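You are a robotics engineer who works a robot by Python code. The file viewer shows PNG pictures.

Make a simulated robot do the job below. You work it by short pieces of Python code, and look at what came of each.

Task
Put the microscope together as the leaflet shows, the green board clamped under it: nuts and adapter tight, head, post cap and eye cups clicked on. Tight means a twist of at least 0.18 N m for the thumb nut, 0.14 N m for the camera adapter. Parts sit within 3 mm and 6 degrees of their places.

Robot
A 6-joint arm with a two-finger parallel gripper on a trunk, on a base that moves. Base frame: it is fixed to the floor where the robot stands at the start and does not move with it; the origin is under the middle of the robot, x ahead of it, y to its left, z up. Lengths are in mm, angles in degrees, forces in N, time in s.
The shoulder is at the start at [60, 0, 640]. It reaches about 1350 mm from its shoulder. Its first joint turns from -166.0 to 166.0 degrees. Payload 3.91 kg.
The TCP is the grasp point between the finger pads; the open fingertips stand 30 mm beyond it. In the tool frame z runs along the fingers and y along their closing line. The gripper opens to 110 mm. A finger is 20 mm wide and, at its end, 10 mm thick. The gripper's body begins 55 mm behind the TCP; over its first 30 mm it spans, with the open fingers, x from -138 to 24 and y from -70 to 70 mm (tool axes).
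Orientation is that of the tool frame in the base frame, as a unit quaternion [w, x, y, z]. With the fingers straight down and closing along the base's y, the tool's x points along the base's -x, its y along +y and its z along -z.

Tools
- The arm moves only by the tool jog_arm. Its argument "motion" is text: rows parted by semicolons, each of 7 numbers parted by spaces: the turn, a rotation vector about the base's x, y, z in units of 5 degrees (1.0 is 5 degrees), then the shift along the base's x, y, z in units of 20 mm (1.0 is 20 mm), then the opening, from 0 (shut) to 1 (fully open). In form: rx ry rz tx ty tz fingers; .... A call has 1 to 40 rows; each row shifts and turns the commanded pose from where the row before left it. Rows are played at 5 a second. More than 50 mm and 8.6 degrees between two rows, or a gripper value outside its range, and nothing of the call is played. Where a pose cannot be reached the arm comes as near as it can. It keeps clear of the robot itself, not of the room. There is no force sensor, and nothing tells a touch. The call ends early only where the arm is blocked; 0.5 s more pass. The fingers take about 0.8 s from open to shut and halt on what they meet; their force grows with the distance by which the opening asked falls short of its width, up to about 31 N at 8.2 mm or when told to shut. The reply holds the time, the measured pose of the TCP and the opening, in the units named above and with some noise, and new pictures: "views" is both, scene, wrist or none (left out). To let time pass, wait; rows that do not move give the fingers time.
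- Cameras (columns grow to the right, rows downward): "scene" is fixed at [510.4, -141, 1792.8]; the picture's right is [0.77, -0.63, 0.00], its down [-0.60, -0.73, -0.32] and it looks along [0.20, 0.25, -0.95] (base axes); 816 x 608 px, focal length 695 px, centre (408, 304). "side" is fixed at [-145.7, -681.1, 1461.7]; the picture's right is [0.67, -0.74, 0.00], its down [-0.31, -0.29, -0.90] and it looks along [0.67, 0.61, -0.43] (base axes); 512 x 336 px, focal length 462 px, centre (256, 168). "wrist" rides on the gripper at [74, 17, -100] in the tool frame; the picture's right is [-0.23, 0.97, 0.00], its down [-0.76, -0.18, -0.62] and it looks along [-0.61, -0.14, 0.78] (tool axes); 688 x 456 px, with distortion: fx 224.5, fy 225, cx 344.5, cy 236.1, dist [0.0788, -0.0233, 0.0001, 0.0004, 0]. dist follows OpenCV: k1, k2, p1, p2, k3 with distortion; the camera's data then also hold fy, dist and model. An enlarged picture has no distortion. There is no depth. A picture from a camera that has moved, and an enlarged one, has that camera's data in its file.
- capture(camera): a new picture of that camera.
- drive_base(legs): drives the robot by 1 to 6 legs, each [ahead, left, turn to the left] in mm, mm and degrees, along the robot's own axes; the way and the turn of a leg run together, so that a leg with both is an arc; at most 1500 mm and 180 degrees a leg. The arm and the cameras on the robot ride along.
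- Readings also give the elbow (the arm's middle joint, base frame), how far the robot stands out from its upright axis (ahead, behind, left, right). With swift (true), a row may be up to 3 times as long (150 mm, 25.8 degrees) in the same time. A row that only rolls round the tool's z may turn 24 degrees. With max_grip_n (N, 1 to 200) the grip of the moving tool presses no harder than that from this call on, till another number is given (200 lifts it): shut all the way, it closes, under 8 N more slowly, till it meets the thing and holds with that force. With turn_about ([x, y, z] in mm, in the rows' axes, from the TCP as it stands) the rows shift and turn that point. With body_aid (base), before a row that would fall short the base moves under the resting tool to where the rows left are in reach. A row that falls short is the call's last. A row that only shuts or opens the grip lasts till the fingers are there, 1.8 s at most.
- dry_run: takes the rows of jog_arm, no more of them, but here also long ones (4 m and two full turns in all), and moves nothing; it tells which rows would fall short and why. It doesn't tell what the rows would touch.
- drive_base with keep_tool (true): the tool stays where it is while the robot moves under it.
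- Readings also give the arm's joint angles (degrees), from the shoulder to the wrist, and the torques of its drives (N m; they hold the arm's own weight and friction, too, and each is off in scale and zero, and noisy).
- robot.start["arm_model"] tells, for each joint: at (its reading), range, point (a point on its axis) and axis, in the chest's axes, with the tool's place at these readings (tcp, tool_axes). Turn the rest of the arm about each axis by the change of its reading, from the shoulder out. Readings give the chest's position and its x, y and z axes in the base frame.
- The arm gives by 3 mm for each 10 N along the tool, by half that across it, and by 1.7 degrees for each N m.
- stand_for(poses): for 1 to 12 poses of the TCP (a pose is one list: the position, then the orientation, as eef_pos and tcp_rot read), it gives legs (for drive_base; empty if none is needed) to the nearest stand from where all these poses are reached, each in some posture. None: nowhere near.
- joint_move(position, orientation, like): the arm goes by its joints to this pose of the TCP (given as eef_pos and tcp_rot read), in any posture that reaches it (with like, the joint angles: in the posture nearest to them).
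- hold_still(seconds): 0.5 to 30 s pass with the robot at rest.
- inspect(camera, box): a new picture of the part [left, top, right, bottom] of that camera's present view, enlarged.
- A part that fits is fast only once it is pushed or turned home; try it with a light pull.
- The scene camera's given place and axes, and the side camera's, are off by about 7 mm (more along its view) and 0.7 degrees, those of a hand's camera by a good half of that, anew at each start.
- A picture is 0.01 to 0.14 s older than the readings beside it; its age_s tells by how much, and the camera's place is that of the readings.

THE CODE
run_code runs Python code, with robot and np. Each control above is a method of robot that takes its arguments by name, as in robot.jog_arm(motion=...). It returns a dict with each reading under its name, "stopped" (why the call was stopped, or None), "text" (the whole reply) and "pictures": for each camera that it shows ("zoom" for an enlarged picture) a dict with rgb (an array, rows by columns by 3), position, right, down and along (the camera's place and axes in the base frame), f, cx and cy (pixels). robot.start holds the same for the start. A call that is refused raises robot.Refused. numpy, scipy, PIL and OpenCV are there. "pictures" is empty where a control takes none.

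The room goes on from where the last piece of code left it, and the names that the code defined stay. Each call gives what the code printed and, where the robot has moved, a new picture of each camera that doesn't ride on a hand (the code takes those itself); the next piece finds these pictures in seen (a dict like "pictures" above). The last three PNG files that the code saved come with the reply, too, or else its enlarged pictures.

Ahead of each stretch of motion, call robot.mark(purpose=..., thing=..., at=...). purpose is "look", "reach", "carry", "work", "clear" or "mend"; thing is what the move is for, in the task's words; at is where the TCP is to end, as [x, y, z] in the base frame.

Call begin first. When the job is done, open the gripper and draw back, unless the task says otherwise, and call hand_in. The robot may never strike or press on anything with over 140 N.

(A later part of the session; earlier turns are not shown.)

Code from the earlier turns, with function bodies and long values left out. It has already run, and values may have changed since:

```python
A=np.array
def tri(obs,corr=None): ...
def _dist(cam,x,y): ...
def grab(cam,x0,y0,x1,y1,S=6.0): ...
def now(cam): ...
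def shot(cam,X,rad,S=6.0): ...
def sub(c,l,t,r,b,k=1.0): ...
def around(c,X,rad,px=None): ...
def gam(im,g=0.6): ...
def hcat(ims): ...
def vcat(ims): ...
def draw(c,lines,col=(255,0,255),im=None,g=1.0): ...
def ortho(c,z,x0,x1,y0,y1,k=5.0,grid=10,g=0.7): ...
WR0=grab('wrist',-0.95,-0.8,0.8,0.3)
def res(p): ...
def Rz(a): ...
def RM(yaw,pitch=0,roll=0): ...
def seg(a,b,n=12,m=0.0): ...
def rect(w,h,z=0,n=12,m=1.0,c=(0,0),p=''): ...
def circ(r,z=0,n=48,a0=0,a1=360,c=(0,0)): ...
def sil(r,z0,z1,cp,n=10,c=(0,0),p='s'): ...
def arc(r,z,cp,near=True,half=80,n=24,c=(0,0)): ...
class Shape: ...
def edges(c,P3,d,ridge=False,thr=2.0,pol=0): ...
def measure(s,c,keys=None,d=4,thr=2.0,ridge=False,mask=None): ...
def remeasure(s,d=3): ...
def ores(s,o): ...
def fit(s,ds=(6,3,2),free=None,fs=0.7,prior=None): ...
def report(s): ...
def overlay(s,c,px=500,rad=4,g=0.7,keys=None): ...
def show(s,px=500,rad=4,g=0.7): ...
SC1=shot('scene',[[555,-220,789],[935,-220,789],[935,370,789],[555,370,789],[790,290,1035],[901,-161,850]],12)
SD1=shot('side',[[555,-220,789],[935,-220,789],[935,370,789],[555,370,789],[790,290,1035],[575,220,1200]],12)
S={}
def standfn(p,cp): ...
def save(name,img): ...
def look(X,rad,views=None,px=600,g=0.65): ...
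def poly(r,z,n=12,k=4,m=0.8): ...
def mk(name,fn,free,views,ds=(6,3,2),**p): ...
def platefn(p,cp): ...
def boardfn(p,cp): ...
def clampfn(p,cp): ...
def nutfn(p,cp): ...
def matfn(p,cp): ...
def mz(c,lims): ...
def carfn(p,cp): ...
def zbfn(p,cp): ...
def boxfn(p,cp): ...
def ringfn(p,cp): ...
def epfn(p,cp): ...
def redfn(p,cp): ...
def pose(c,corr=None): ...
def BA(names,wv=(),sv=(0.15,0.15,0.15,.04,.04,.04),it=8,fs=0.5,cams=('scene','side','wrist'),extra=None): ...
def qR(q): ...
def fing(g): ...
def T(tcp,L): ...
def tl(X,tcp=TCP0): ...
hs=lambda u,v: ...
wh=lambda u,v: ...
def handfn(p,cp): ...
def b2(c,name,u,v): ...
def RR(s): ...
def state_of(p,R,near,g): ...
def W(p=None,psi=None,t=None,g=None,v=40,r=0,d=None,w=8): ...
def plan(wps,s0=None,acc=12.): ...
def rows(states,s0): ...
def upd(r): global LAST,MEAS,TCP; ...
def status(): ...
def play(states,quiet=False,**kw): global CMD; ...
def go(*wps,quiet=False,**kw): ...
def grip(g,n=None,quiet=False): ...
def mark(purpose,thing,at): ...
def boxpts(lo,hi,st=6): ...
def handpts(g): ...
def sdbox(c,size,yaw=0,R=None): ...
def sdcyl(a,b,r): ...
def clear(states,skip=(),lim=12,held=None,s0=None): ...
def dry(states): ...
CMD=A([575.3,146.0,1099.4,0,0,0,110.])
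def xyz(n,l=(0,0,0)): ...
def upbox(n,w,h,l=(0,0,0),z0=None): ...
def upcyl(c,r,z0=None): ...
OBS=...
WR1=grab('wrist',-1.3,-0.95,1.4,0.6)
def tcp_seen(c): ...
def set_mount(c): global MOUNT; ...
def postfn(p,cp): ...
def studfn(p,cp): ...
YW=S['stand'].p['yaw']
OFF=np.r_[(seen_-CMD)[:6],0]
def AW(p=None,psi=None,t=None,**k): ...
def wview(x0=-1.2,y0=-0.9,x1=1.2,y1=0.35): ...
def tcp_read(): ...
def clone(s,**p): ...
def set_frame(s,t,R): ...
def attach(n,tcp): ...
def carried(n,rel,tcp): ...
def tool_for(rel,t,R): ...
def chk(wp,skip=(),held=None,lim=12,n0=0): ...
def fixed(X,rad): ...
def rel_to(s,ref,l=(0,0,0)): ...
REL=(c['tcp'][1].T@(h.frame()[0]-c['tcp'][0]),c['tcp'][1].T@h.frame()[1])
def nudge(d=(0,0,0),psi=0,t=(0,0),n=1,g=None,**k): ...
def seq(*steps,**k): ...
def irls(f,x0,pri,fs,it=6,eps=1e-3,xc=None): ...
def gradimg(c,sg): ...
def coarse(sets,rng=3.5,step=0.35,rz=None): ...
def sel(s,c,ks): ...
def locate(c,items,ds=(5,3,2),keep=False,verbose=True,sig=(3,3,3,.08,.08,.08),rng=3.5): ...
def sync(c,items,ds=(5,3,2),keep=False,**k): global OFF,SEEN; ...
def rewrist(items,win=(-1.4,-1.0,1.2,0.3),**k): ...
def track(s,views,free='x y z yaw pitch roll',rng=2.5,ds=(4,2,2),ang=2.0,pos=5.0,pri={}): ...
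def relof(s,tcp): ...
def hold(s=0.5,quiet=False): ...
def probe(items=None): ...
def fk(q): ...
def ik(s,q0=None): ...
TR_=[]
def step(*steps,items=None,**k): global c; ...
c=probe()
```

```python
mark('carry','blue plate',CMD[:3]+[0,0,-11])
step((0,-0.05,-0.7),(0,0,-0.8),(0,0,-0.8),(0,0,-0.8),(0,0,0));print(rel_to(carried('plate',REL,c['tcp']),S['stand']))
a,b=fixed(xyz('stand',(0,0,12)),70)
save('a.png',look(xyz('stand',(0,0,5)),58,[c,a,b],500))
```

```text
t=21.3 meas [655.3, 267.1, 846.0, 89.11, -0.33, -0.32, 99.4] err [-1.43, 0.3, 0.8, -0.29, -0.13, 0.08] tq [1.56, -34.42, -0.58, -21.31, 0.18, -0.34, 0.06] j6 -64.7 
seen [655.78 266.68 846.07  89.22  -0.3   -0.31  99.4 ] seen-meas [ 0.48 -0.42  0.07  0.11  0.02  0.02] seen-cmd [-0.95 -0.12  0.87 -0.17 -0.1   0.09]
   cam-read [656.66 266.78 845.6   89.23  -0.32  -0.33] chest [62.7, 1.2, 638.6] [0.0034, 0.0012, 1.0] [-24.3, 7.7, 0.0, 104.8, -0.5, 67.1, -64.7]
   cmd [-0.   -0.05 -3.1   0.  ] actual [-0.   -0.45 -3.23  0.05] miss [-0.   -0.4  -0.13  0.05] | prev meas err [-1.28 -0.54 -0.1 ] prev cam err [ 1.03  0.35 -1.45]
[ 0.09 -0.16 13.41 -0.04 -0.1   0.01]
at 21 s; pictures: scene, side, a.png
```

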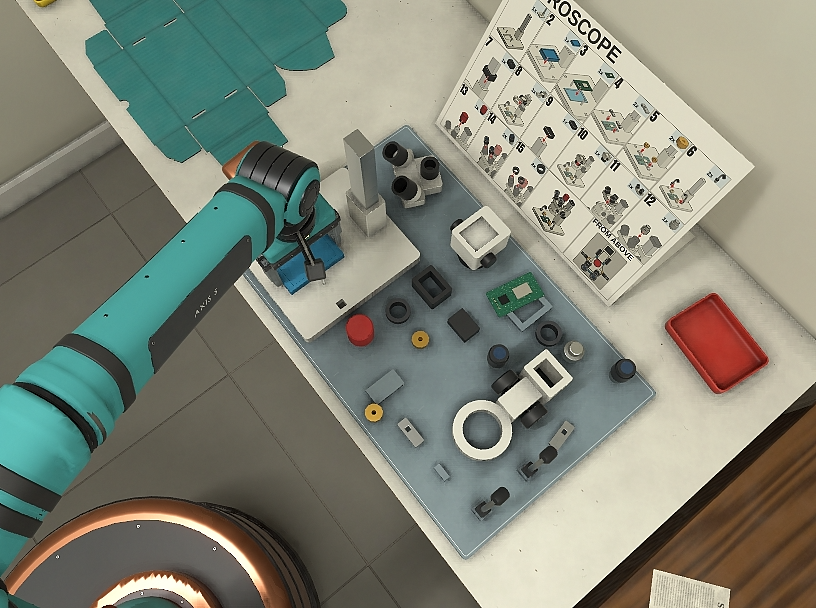

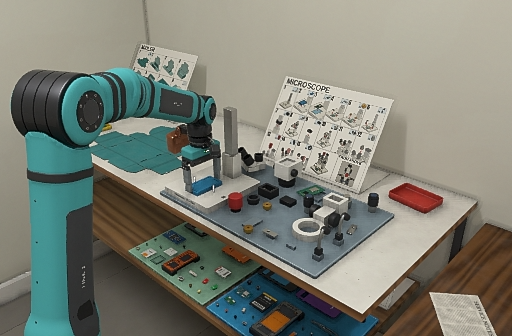

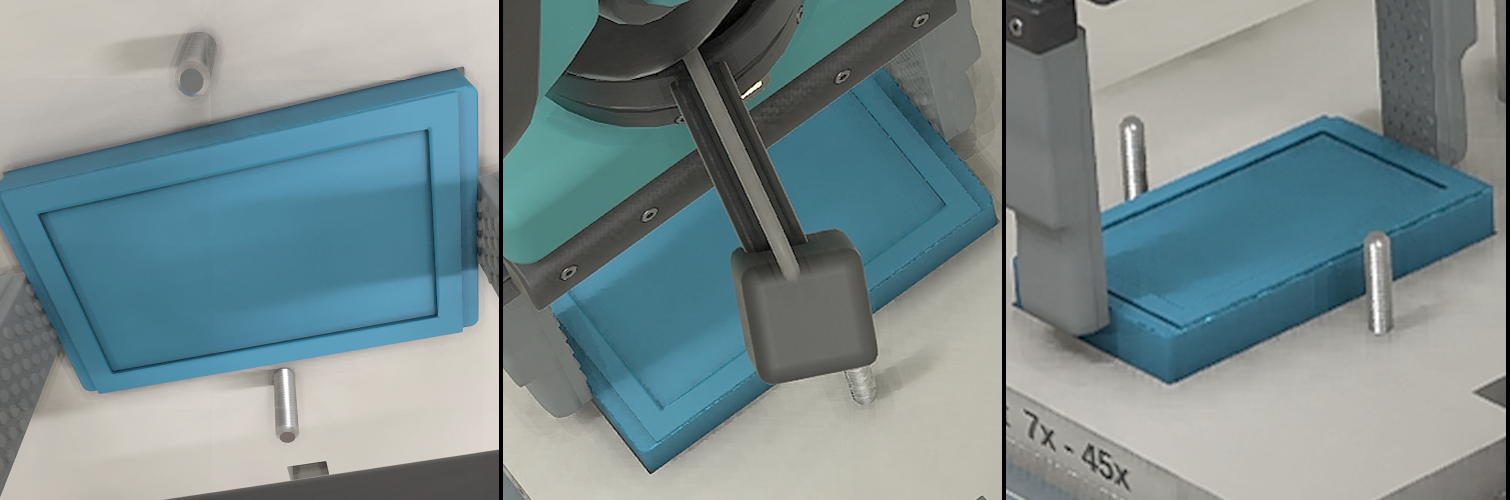

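```python
step((0,0,-2.5),(0,0,-3),(0,0,-2.1));print(rel_to(carried('plate',REL,c['tcp']),S['stand']))
mark('clear','blue plate',CMD[:3]);grip(106)
c=probe()
a,b=fixed(xyz('stand',(0,0,12)),70)
h=clone(S['plate'],x=S['stand'].p['x'],y=S['stand'].p['y'],z=809.4,yaw=YW)
track(h,[(c,'iN iF iL rL rR'),(a,'iF'),(b,'iF iL')],rng=4);print(rel_to(h,S['stand']))
save('a.png',look(xyz('stand',(0,0,5)),58,[c,a,b],600))
```

```text
t=22.2 meas [655.3, 267.5, 839.3, 89.11, -0.33, -0.32, 99.4] err [-1.43, 0.7, 1.7, -0.29, -0.13, 0.08] tq [1.36, -33.97, -0.62, -19.68, 0.19, -0.66, -0.14] j6 -64.7 
seen [655.83 266.93 839.97  89.21  -0.34  -0.31  99.4 ] seen-meas [ 0.53 -0.57  0.67  0.1  -0.02  0.01] seen-cmd [-0.9   0.13  2.37 -0.18 -0.14  0.09]
   cam-read [656.26 266.43 839.5   89.19  -0.4   -0.35] chest [62.6, 1.1, 638.6] [0.0033, 0.0011, 1.0] [-24.3, 7.9, 0.0, 105.3, -0.4, 66.4, -64.7]
   cmd [ 0.   0.  -7.6  0. ] actual [ 0.06  0.25 -6.1  -0.01] miss [ 0.06  0.25  1.5  -0.01] | prev meas err [-0.48  0.42 -0.07] prev cam err [ 0.89  0.1  -0.47]
[ 0.14  0.07  7.31 -0.05 -0.11 -0.03]
t=23.1 meas [656.0, 265.8, 840.2, 89.11, -0.33, -0.32, 106.2] err [-0.73, -1.0, 2.6, -0.29, -0.13, 0.08] tq [0.46, -33.76, -1.16, -19.24, 0.18, -0.47, -0.15] j6 -64.7 
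seen [655.   266.81 839.95  89.19  -0.27  -0.1  106.2 ] seen-meas [-1.    1.01 -0.25  0.09  0.06  0.22] seen-cmd [-1.73  0.01  2.35 -0.2  -0.07  0.3 ]
   cam-read [655.74 267.89 840.18  89.15  -0.3   -0.2 ] chest [62.6, 1.1, 638.6] [0.0033, 0.0011, 1.0] [-24.3, 7.9, 0.0, 105.4, -0.5, 66.4, -64.7]
x=655.82(0.03) y=265.19(0.05) z=808.82(0.09) yaw=-1.04(0.08) pitch=0.08(0.16) roll=0.73(0.12) | wrist:70/0.17 scene:14/0.40 side:26/0.27
[ 0.11  0.63  0.81 -0.03  0.08  0.73]
at 23 s; pictures: scene, side, a.png
```

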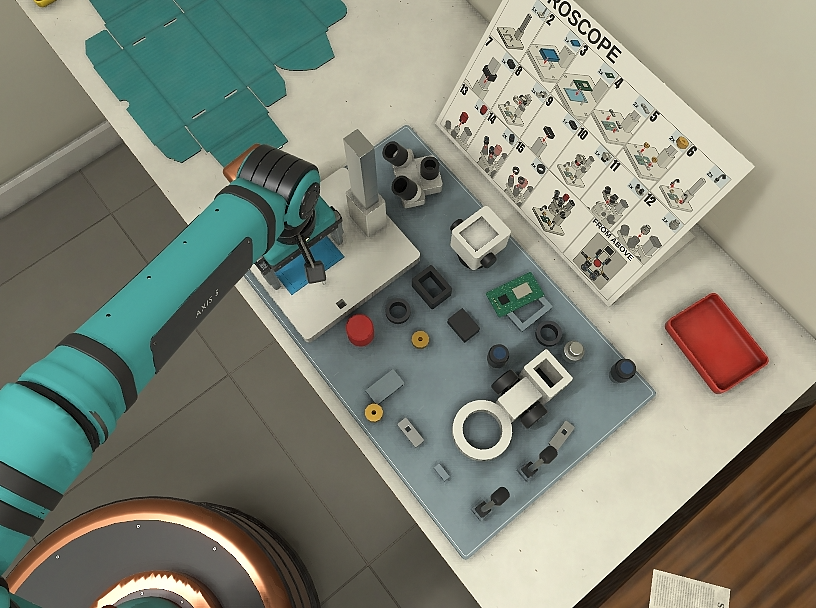

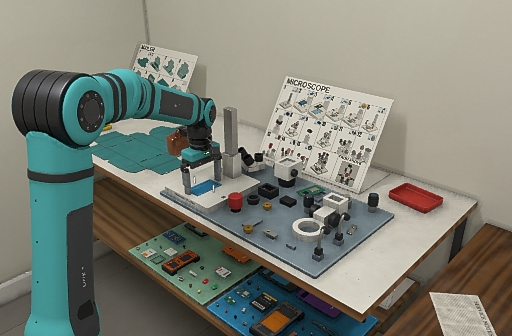

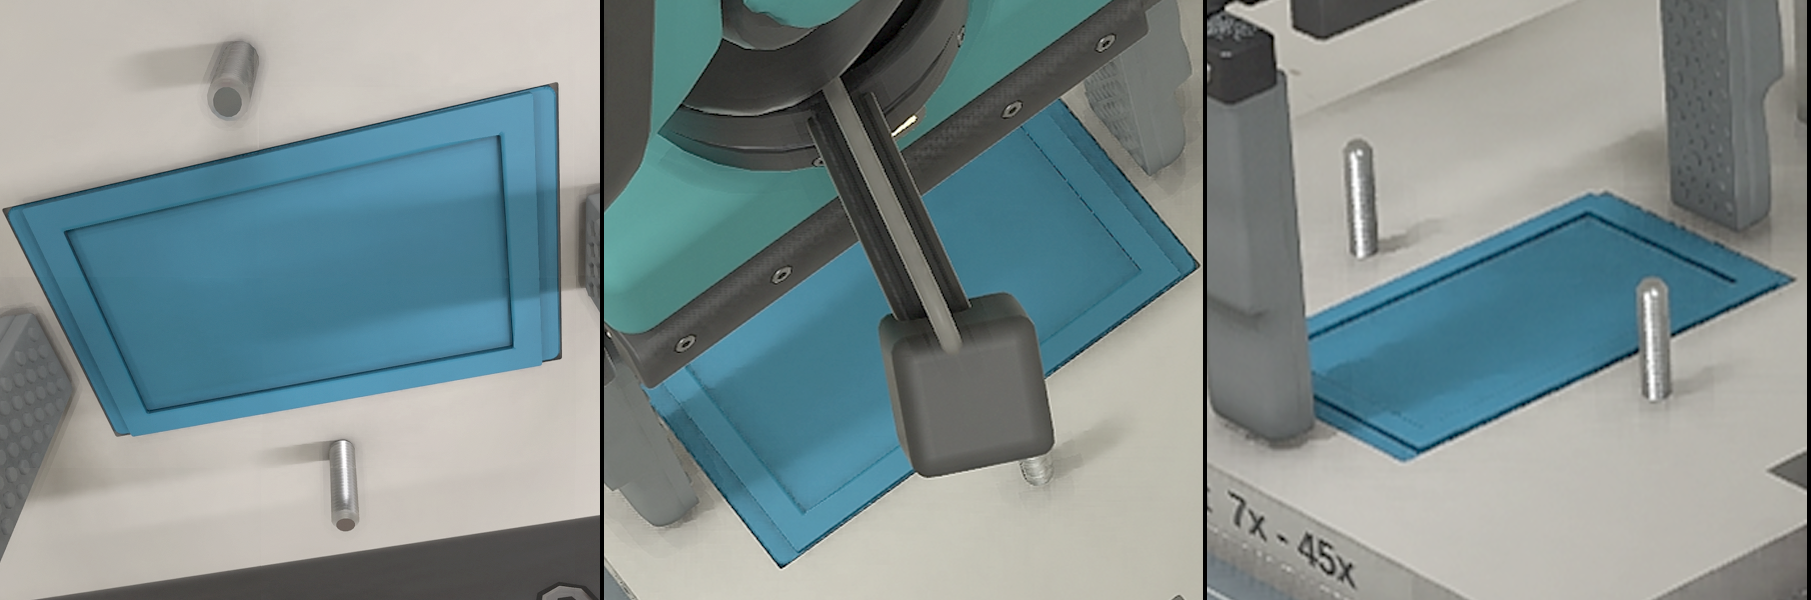

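```python
S['plate0']=S['plate'];S['plate']=clone(h,y=S['stand'].p['y']+0.15,z=809.2,roll=0,pitch=0)
bd=S['board'];bd.p.update(t=1.6,w=80,h=44);
track(bd,[(SC1,'oF oL bN bR sF sN sL sR'),(SD1,'oF oL bN sF sL sR sN'),(WR0,'oF oR oL sF sR sL sN'),(WR1,'oF oR oL sF sR sL')],'x y z yaw pitch roll sw sh sz sx sy w h',rng=0,pri=dict(w=.3,h=.3))
OFF[:]=[-0.5,0,1.5,-0.1,-0.1,0.15,0]
bp=xyz('board');PSI=bd.p['yaw']+90
wp=[W(d=[0,0,55],r=30,v=25),AW([668,50,915],PSI+6,(0,0),g=96,r=90),AW([bp[0],bp[1],905],PSI,r=45),AW([bp[0],bp[1],836],v=20)]
chk(wp,n0=1)
```

```text
x=869.83(0.07) y=25.05(0.05) z=796.90(0.09) yaw=-13.08(0.10) pitch=0.16(0.15) roll=0.31(0.18) sw=25.99(0.12) sh=17.91(0.09) sz=1.79(0.13) sx=11.93(0.11) sy=0.06(0.08) w=80.00(0.13) h=43.68(0.09) | scene:86/0.25 side:67/0.13 wrist:74/0.25 wrist:58/0.11
clearance: fing-board 10.7@[870, 25, 836, 77]
16 rows
at 23 s; pictures: none, as the robot has not moved
```

```python
mark('reach','green board',[bp[0],bp[1],824]);go(*wp)
c=wview(-1.4,-1.0,1.3,0.3);save('a.png',c['rgb'])
sync(c,{'board':'oF oN oL sF sR sL sN','cupB':'i o','cap':'oF oR oN','ep1':'l'})
```

```text
t=27.2 meas [869.2, 23.7, 834.6, 77.18, 0.14, -0.18, 96.2] err [-1.13, -1.35, 0.1, 0.15, 0.04, -0.03] tq [-0.19, -48.06, -1.08, -20.11, 0.31, -0.5, -0.08] j6 -75.6 
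view k [ 0.71  0.62 -1.05 -0.02 -0.02  0.  ] sd [0.08 0.06 0.03] board:73/0.43 cupB:56/0.36 cap:22/0.05 ep1:6/0.28
seen [868.48  23.31 834.6   77.25   0.06  -0.14  96.2 ] seen-meas [-0.72 -0.39  0.    0.08 -0.08  0.04] seen-cmd [-1.86 -1.74  0.1   0.23 -0.04  0.01]
at 27 s; pictures: scene, side, a.png
```

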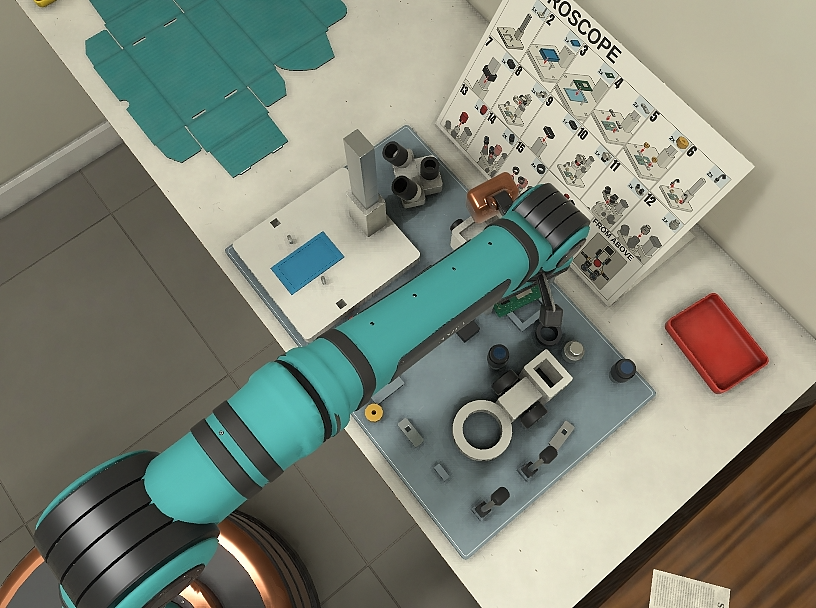

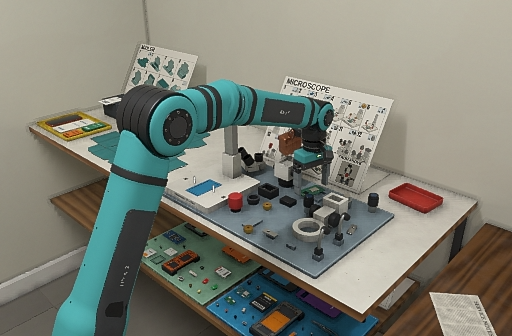

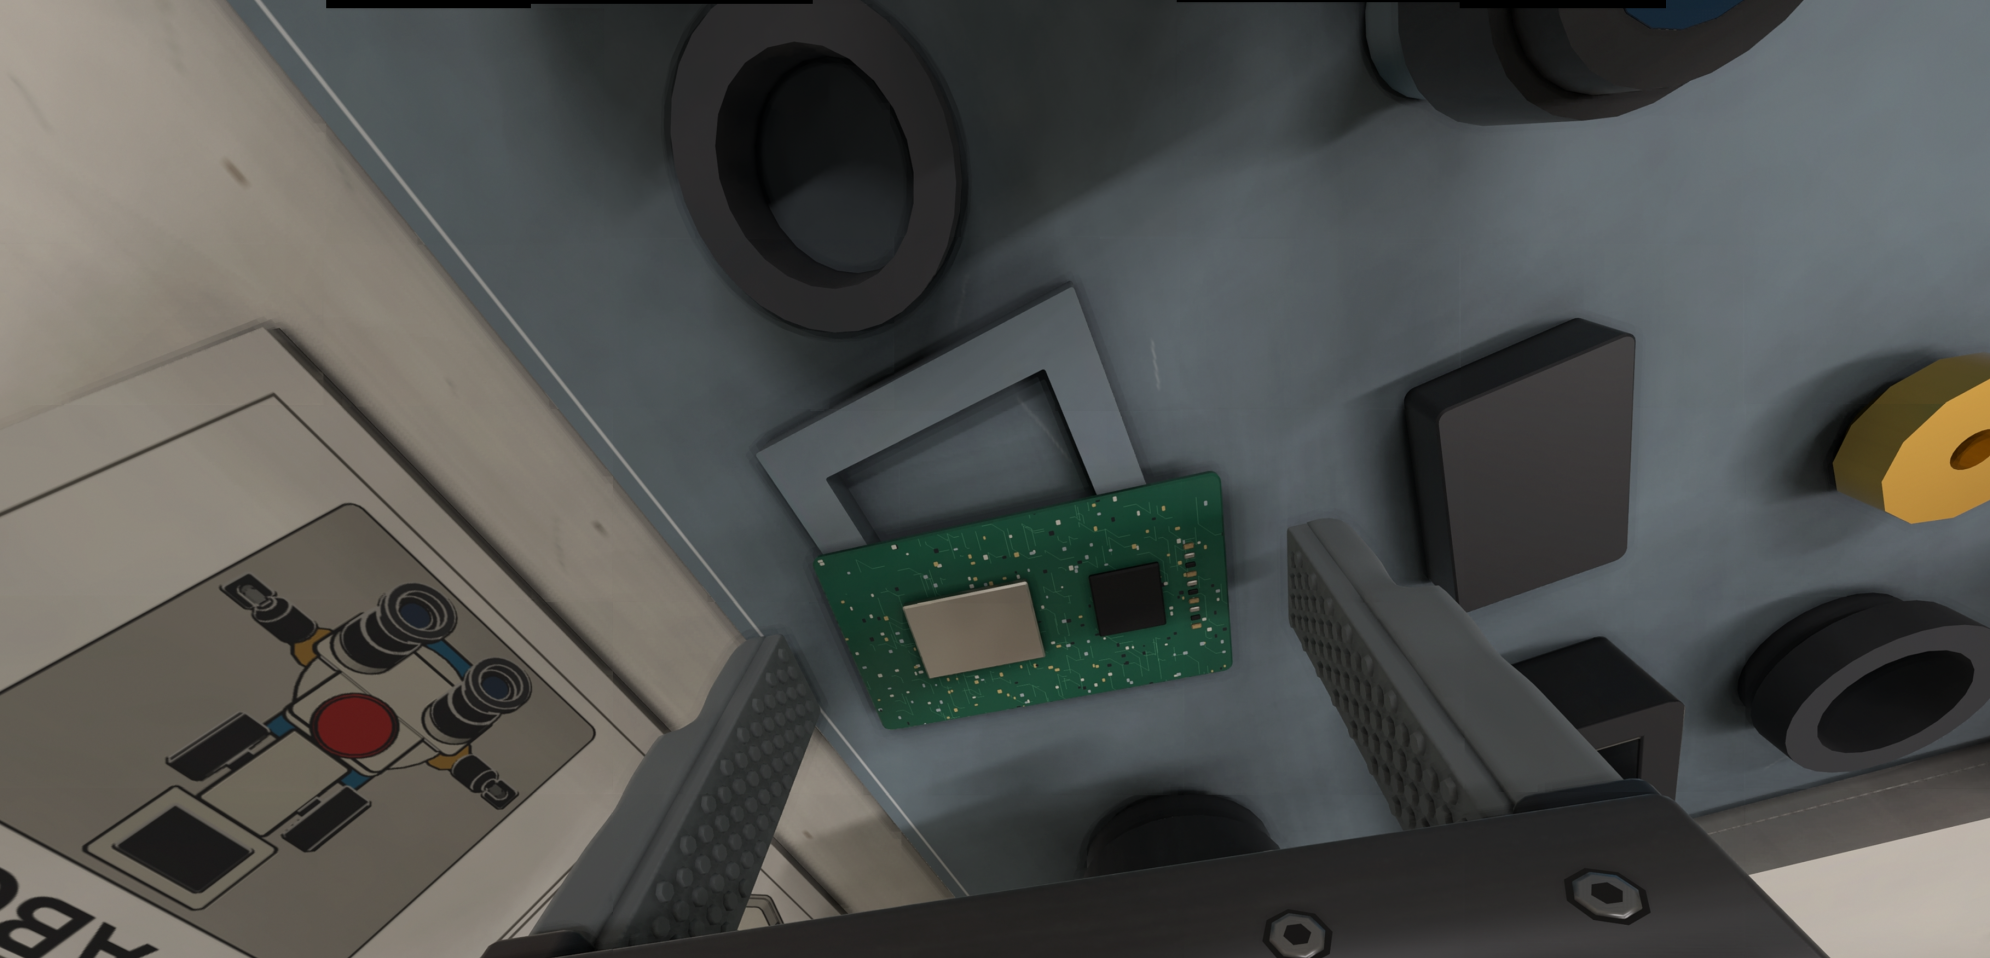

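```python
OFF[:3]=[-1.4,-1.3,0.4]
go(AW([bp[0],bp[1],824.3],PSI,(0,0),g=88,v=6))
BI={'board':'oF oN oL sF sR sL sN','cupB':'i o','cap':'oF oR oN'}
c=rewrist(BI);print(relof(bd,c['tcp'])[0])
b=shot('side',xyz('board'),60);save('a.png',look(xyz('board'),52,[c,b],800))
```

```text
t=28.6 meas [869.9, 27.2, 824.1, 76.76, 0.09, 0.07, 88.3] err [-1.33, 0.85, 0.2, 0.07, 0.05, 0.08] tq [-0.12, -49.15, -0.62, -20.86, 0.31, -0.29, -0.12] j6 -74.9 
view k [ 1.64 -0.59  0.29 -0.05 -0.   -0.03] sd [0.08 0.09 0.04] board:74/0.43 cupB:54/0.32 cap:23/0.08
seen [869.68  25.77 825.03  76.76   0.08   0.02  88.3 ] seen-meas [-0.22 -1.43  0.93 -0.   -0.01 -0.05] seen-cmd [-1.55 -0.58  1.13  0.07  0.04  0.03]
[ 0.70138983 -0.33177237 28.12960909]
at 29 s; pictures: scene, side, a.png
```

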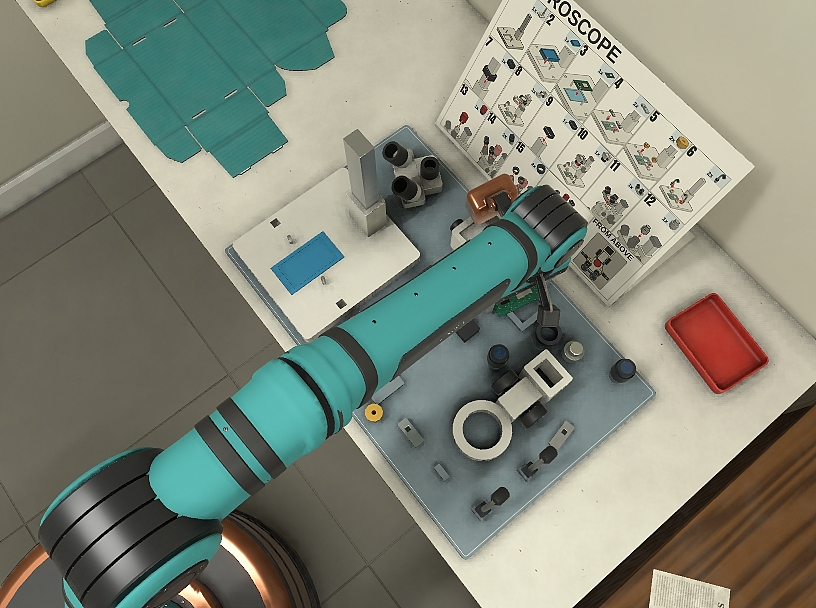

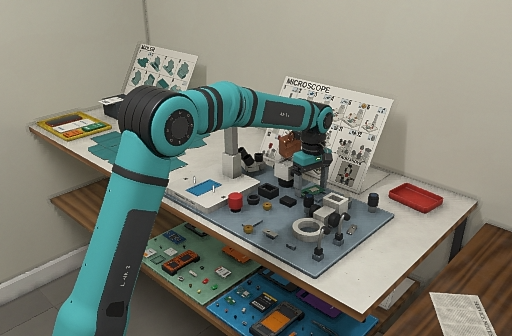

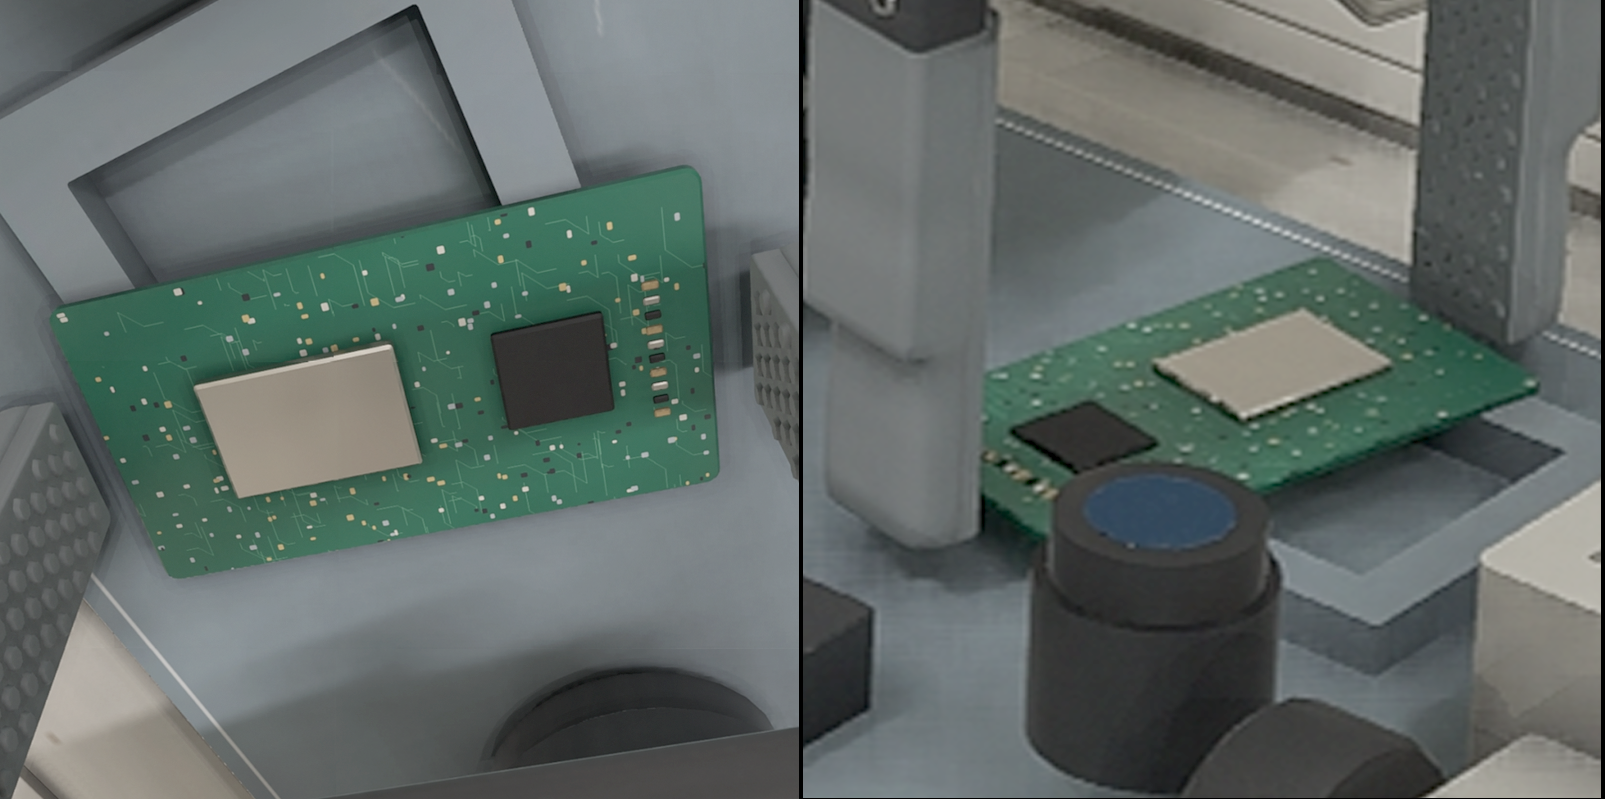

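```python
grip(0,18)
c=rewrist({'cupB':'i o','cap':'oF oR oN','mat':'F','nutB':None})
h=clone(bd);track(h,[(c,'oF oN oL sF sR sL sN')],rng=1,ang=.5);REL=relof(h,c['tcp']);print(REL[0])
save('a.png',look(xyz('board'),52,[c],700))
```

```text
t=29.5 meas [870.3, 27.3, 824.1, 76.76, 0.11, 0.23, 78.9] err [-0.93, 0.95, 0.2, 0.07, 0.07, 0.24] tq [1.04, -49.06, -0.3, -20.56, 0.18, -0.34, -0.13] j6 -74.9 
view k [-0.17 -0.04 -1.01 -0.01  0.05 -0.08] sd [0.13 0.11 0.05] cupB:46/0.91 cap:20/0.10 mat:12/0.66
seen [870.28  25.71 824.19  76.79   0.01   0.21  78.9 ] seen-meas [-0.02 -1.59  0.09  0.02 -0.1  -0.02] seen-cmd [-0.95 -0.64  0.29  0.1  -0.03  0.22]
x=870.18(0.03) y=25.74(0.06) z=796.23(0.09) yaw=-13.20(0.11) pitch=0.14(0.16) roll=0.59(0.16) | wrist:74/0.40
[-0.02666314 -0.00368    27.95630217]
at 29 s; pictures: scene, side, a.png
```

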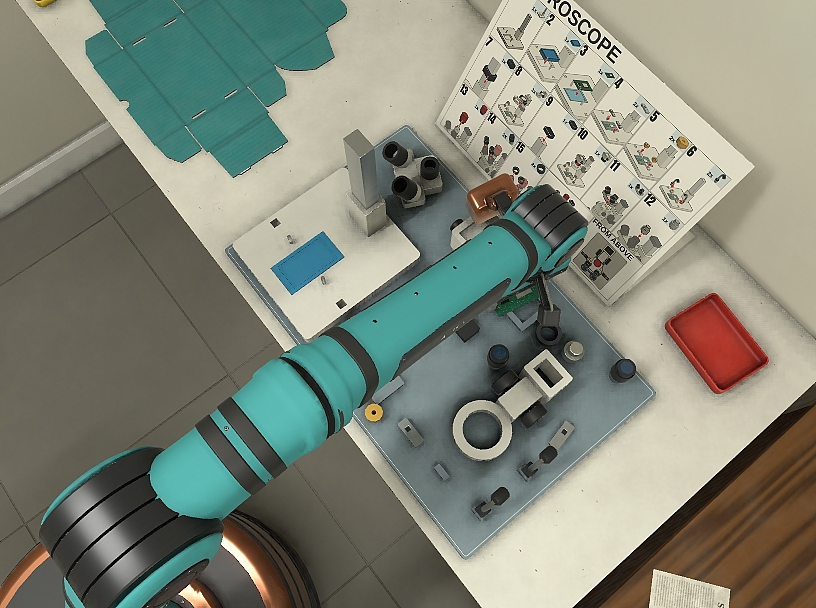

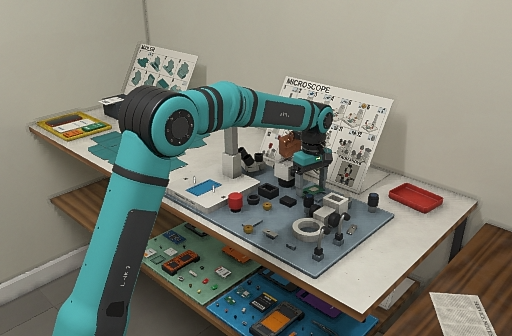

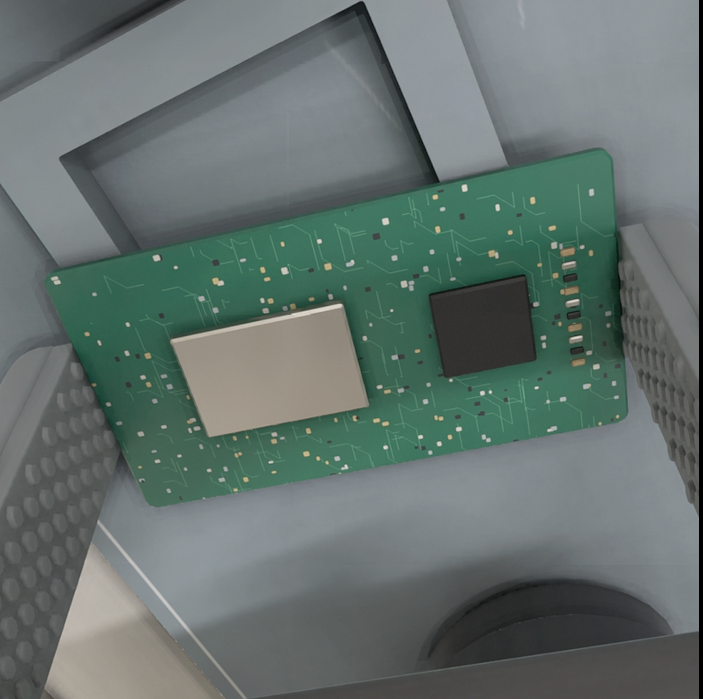

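```python
OFF[:]=[-0.5,0.3,0.8,-0.1,-0.1,0.15,0]
tg=xyz('plate');tg[2]=843
held=(boxpts([-22,-40,26],[22,40,30]),79)
wp=[W(d=[0,0,72],r=40,v=22),AW([668,50,905],PSI+6,(0,0),r=90),AW([tg[0],tg[1],885],YW+90,r=30),AW(tg,v=12)]
chk(wp,('board',),held,n0=1)
mark('carry','green board',tg);go(*wp);del OBS['board']
STI={'stand':'lF lN lR bN bF bR rL rF rN pR','studR':'s0 s1','studL':'s0 s1'}
c=rewrist(STI);a,b=fixed(xyz('stand',(0,0,5)),62)
h=carried('board',REL,c['tcp']);track(h,[(c,'oF oN oL sF sR sL sN'),(a,'oF bR sF sR'),(b,'oF oL sF sL sR sN')],rng=1.5,ang=1);print(rel_to(h,S['plate']));REL=relof(h,c['tcp']);print(REL[0])
save('a.png',show(h,640,rad=10))
```

```text
clearance: fing-stand 5.1@[656, 265, 843, 89], held-stand 5.1@[656, 265, 843, 89]
16 rows
t=33.5 meas [655.7, 263.7, 842.7, 89.19, 0.16, -0.0, 78.9] err [-0.62, -0.72, 0.5, 0.09, 0.06, 0.15] tq [0.7, -34.12, -0.16, -19.69, 0.22, -0.31, -0.21] j6 -65.3 
view k [ 1.32 -0.34 -0.92  0.   -0.06  0.  ] sd [0.05 0.09 0.04] stand:66/0.18 studR:20/0.37 studL:20/0.28
seen [656.19 263.61 842.25  89.12   0.17   0.02  78.9 ] seen-meas [ 0.49 -0.09 -0.45 -0.07  0.    0.02] seen-cmd [-0.14 -0.81  0.05  0.02  0.07  0.17]
x=656.17(0.02) y=263.53(0.05) z=814.56(0.07) yaw=-0.86(0.10) pitch=-0.15(0.13) roll=0.42(0.14) | wrist:73/0.16 scene:33/0.25 side:56/0.16
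[ 0.37 -1.18  5.36  0.18 -0.15  0.42]
[ 0.15830072  0.00426762 27.69104381]
at 34 s; pictures: scene, side, a.png
```

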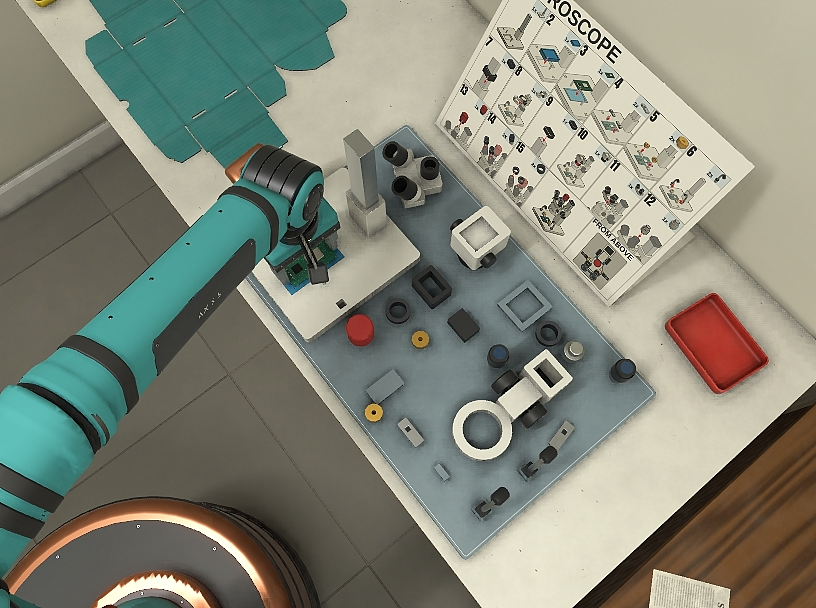

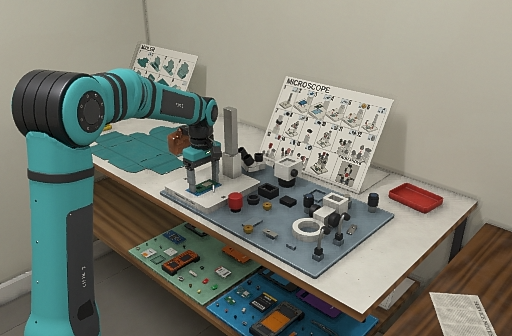

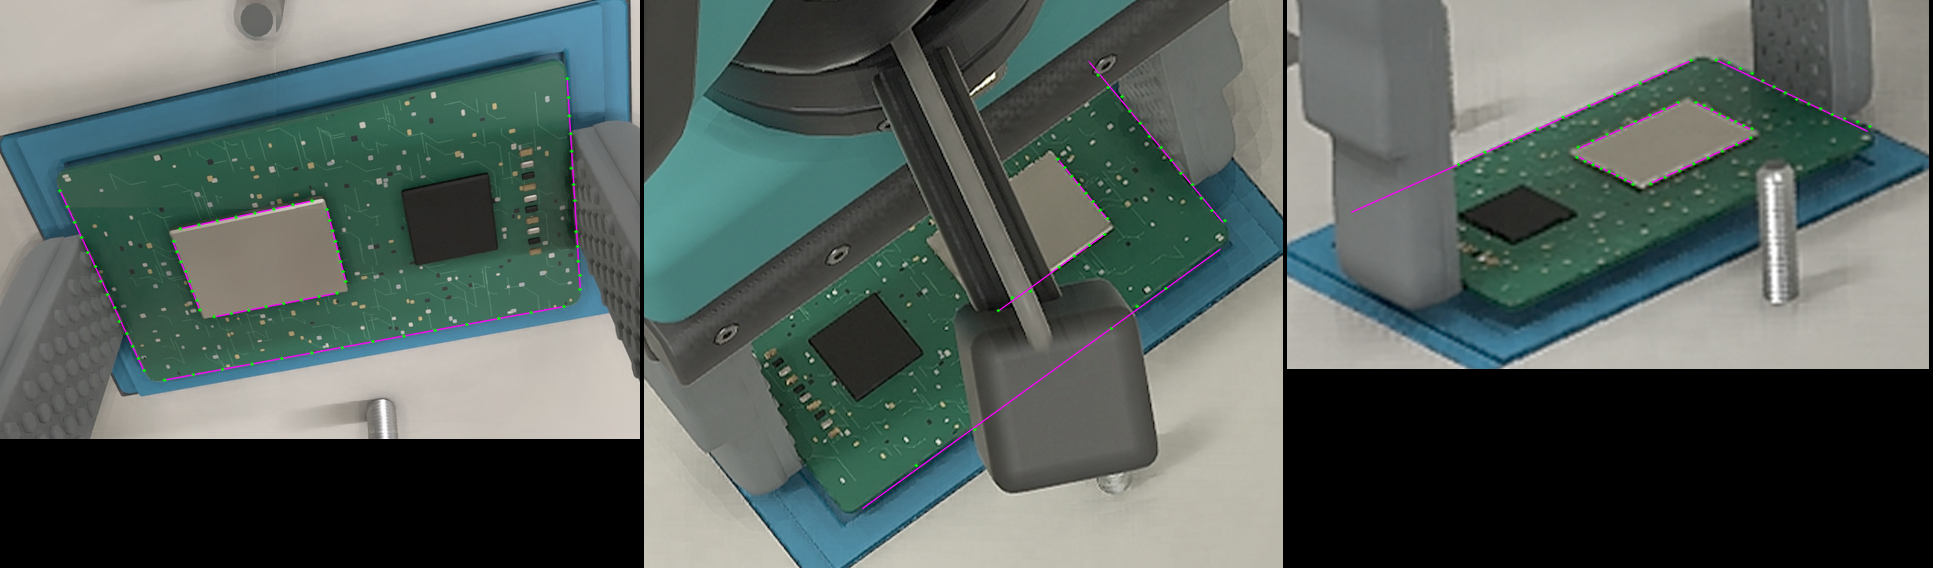

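```python
MEAN=A([-0.5,0.1,0.7])
def predict(w=0.5): OFF[:3]=w*(SEEN-CMD)[:3]+(1-w)*MEAN
def to_true(s,n=3,g=None,**k):
    e=A(s,float)-OFF;e[6]=CMD[6] if g is None else g
    play([CMD+(e-CMD)*(i+1)/n for i in range(n)],**k)
t,R=S['plate'].frame();goal=tool_for(REL,t+[0,0,2.8],R);print(goal.round(2))
predict();to_true(goal,2)
c=rewrist(STI);h=carried('board',REL,c['tcp']);print(rel_to(h,S['plate']))
save('a.png',look(xyz('stand'),52,[c],700))
```

```text
[655.92 264.99 839.69  88.94  -0.25   0.18   0.  ]
t=34.4 meas [655.4, 264.9, 838.7, 89.19, 0.08, -0.08, 78.9] err [-0.84, -0.45, -0.61, 0.27, 0.4, -0.09] tq [1.33, -33.23, -1.19, -20.67, 0.41, -0.56, -0.1] j6 -65.2 
view k [ 0.07  0.04 -1.94 -0.01 -0.04 -0.07] sd [0.05 0.12 0.07] stand:58/0.23 studR:20/0.30 studL:20/0.28
seen [655.84 264.41 839.47  89.11   0.07   0.02  78.9 ] seen-meas [ 0.44 -0.49  0.77 -0.08 -0.01  0.1 ] seen-cmd [-0.39 -0.94  0.16  0.19  0.39  0.01]
[ 0.01 -0.43  2.58  0.17 -0.16  0.32]
at 34 s; pictures: scene, side, a.png
```

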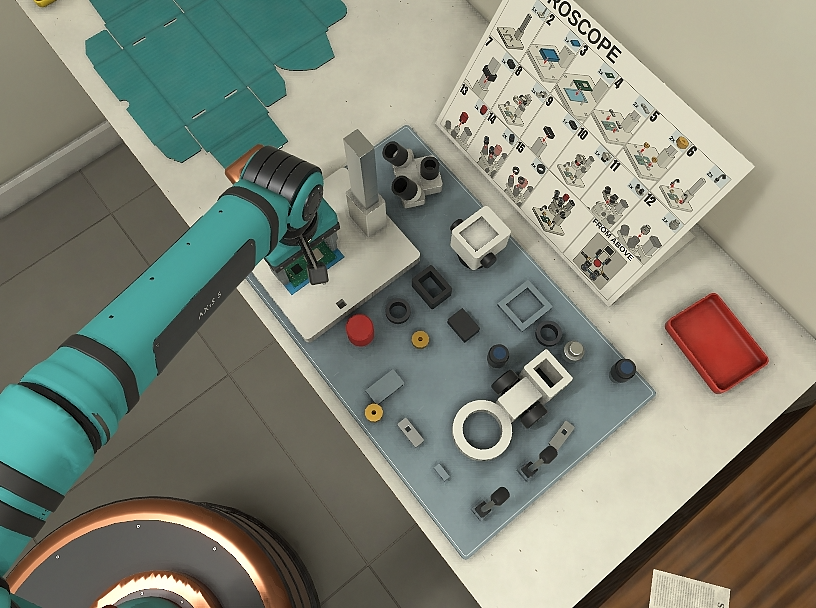

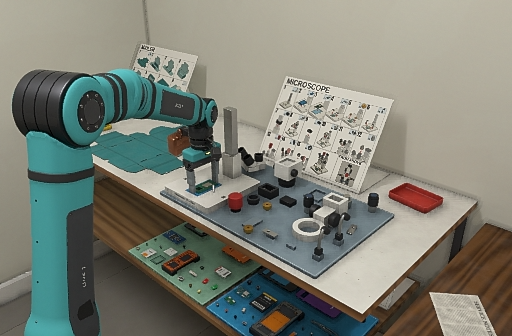

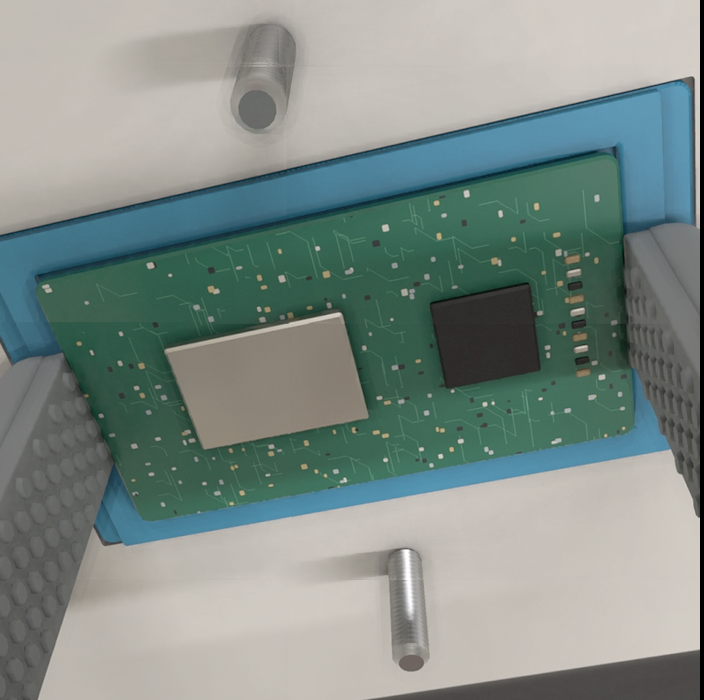

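```python
pl=clone(S['plate0'],x=S['plate'].p['x'],y=S['plate'].p['y'],z=809.25,yaw=YW)
track(pl,[(c,'iR rL oN oF'),(a,'iR oF'),(b,'rR')],'x y',rng=0,ds=(2,2));print(rel_to(pl,S['stand']))
step((0,0.55,0),(0,0,0));h=carried('board',REL,c['tcp']);print(rel_to(h,S['stand']))
save('a.png',look(xyz('stand'),52,[c],700))
```

```text
x=655.66(0.04) y=264.69(0.03) | wrist:39/0.48 scene:13/0.97 side:13/0.10
[-0.04  0.12  1.24  0.    0.    0.  ]
t=34.9 meas [655.2, 266.2, 839.8, 89.19, 0.08, -0.08, 78.9] err [-1.05, 0.3, 0.49, 0.27, 0.4, -0.09] tq [0.55, -34.27, -0.49, -20.26, 0.16, -0.53, -0.3] j6 -65.1 
seen [656.07 265.89 840.06  89.1    0.13   0.01  78.9 ] seen-meas [ 0.87 -0.31  0.26 -0.09  0.05  0.09] seen-cmd [-0.17 -0.01  0.75  0.19  0.44 -0.  ]
   cam-read [657.42 266.09 839.89  89.02   0.17   0.08] chest [62.0, 0.9, 639.5] [0.0034, 0.0012, 1.0] [-24.0, 7.9, 0.0, 105.2, 0.1, 66.6, -65.1]
   cmd [0.01 0.55 0.   0.  ] actual [ 0.23  1.48  0.59 -0.  ] miss [ 0.22  0.93  0.59 -0.  ] | prev meas err [-0.44  0.49 -0.77] prev cam err [ 0.31  1.13 -1.47]
[ 0.34  1.23  4.36  0.13 -0.17  0.38]
at 35 s; pictures: scene, side, a.png
```

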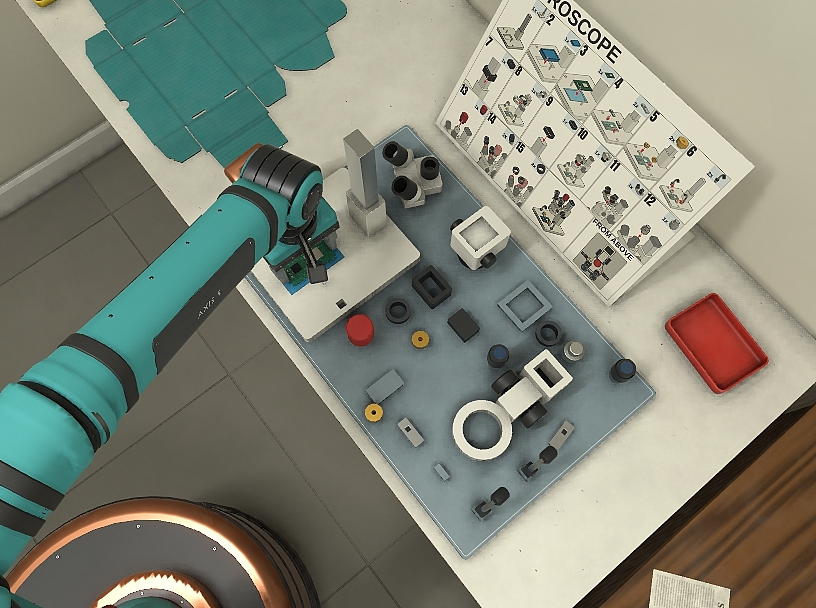

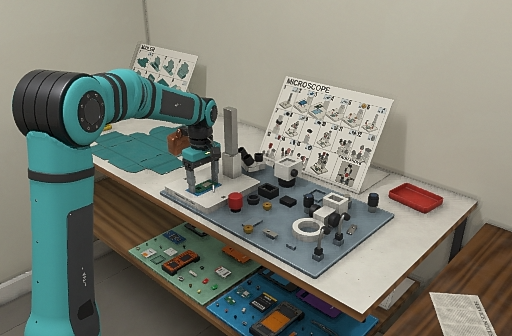

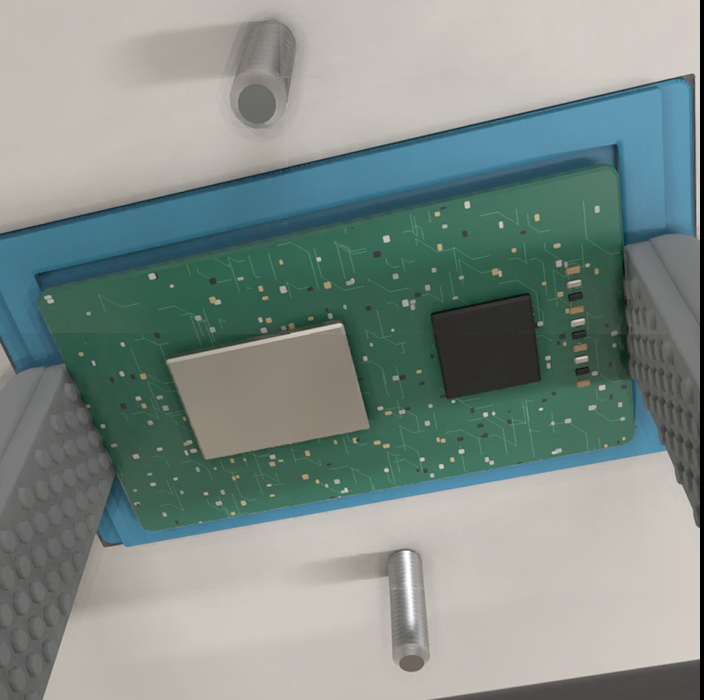

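```python
step((-0.1,-0.8,-0.4),(0,0,0));h=carried('board',REL,c['tcp']);print(rel_to(h,S['stand']))
save('a.png',look(xyz('stand'),52,[c],500))
```

```text
t=35.5 meas [655.5, 264.7, 839.5, 89.19, 0.16, -0.0, 78.9] err [-0.63, -0.4, 0.59, 0.27, 0.48, -0.01] tq [1.24, -34.5, 0.16, -20.63, 0.38, -0.41, -0.16] j6 -65.2 
seen [655.62 265.07 839.56  89.11   0.18   0.    78.9 ] seen-meas [ 0.12  0.37  0.06 -0.08  0.02  0.  ] seen-cmd [-0.52 -0.03  0.65  0.2   0.5  -0.01]
   cam-read [656.87 264.51 839.12  89.15   0.16  -0.04] chest [62.0, 0.9, 639.5] [0.0034, 0.0011, 1.0] [-24.0, 7.9, 0.0, 105.4, 0.1, 66.5, -65.2]
   cmd [-0.11 -0.8  -0.4   0.  ] actual [-0.46 -0.82 -0.5   0.01] miss [-0.34 -0.02 -0.1   0.01] | prev meas err [-0.87  0.31 -0.26] prev cam err [ 1.35  0.2  -0.17]
[-0.1   0.43  3.86  0.14 -0.17  0.44]
at 35 s; pictures: scene, side, a.png
```

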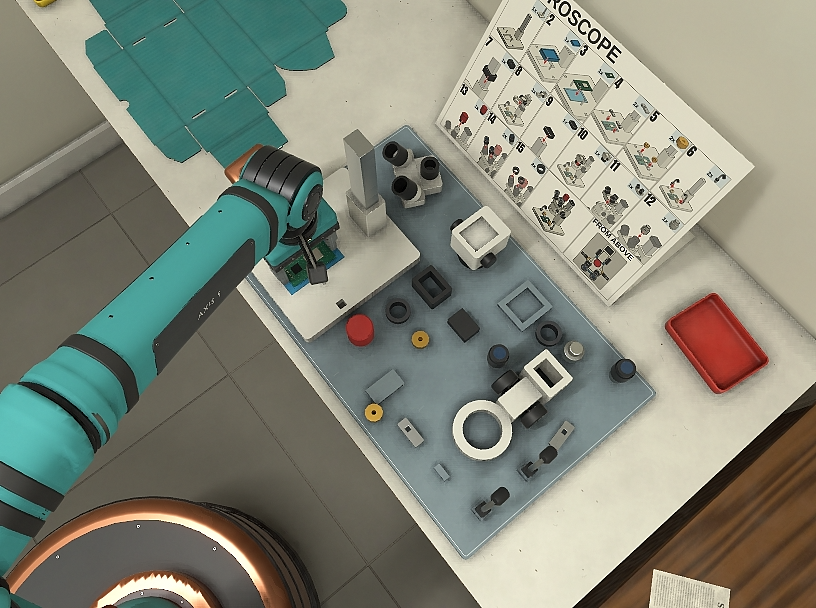

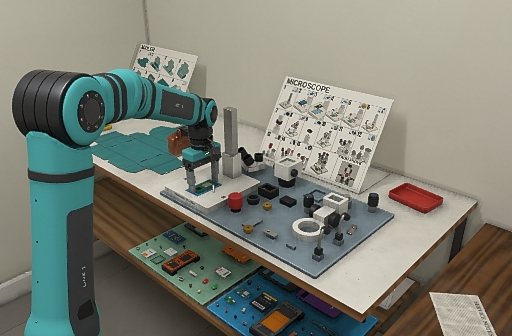

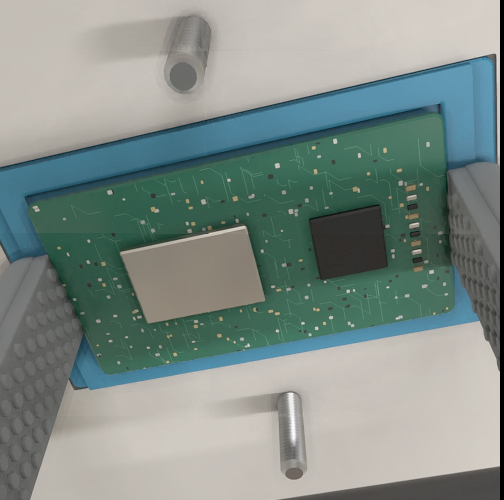

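```python
mark('clear','green board',CMD[:3]);grip(88,200)
c=rewrist(STI);a,b=fixed(xyz('stand',(0,0,5)),62)
h=clone(h,z=809.8,roll=0,pitch=0);track(h,[(c,'oF oN oL sF sR sL sN'),(a,'oF sF sR'),(b,'oF oL sF sL sR sN')],rng=1.5,ang=2);print(rel_to(h,S['stand']))
save('a.png',look(xyz('stand'),50,[c,b],900))
```

```text
t=36.0 meas [656.1, 266.0, 839.4, 89.03, -0.24, 0.41, 88.0] err [-0.03, 0.9, 0.49, 0.11, 0.08, 0.4] tq [0.68, -34.1, -0.41, -19.61, 0.22, -0.45, -0.17] j6 -65.0 
view k [ 1.67 -0.2   0.55  0.04  0.01 -0.  ] sd [0.05 0.12 0.07] stand:57/0.22 studR:19/0.30 studL:20/0.35
seen [656.01 265.39 840.14  89.1   -0.34   0.37  88.  ] seen-meas [-0.09 -0.61  0.74  0.07 -0.1  -0.03] seen-cmd [-0.13  0.3   1.23  0.18 -0.02  0.36]
x=655.54(0.03) y=264.61(0.06) z=809.62(0.08) yaw=-1.16(0.11) pitch=-0.09(0.17) roll=0.98(0.18) | wrist:69/0.48 scene:28/1.50 side:57/0.32
[-0.17  0.04  1.61 -0.15 -0.09  0.98]
at 36 s; pictures: scene, side, a.png
```

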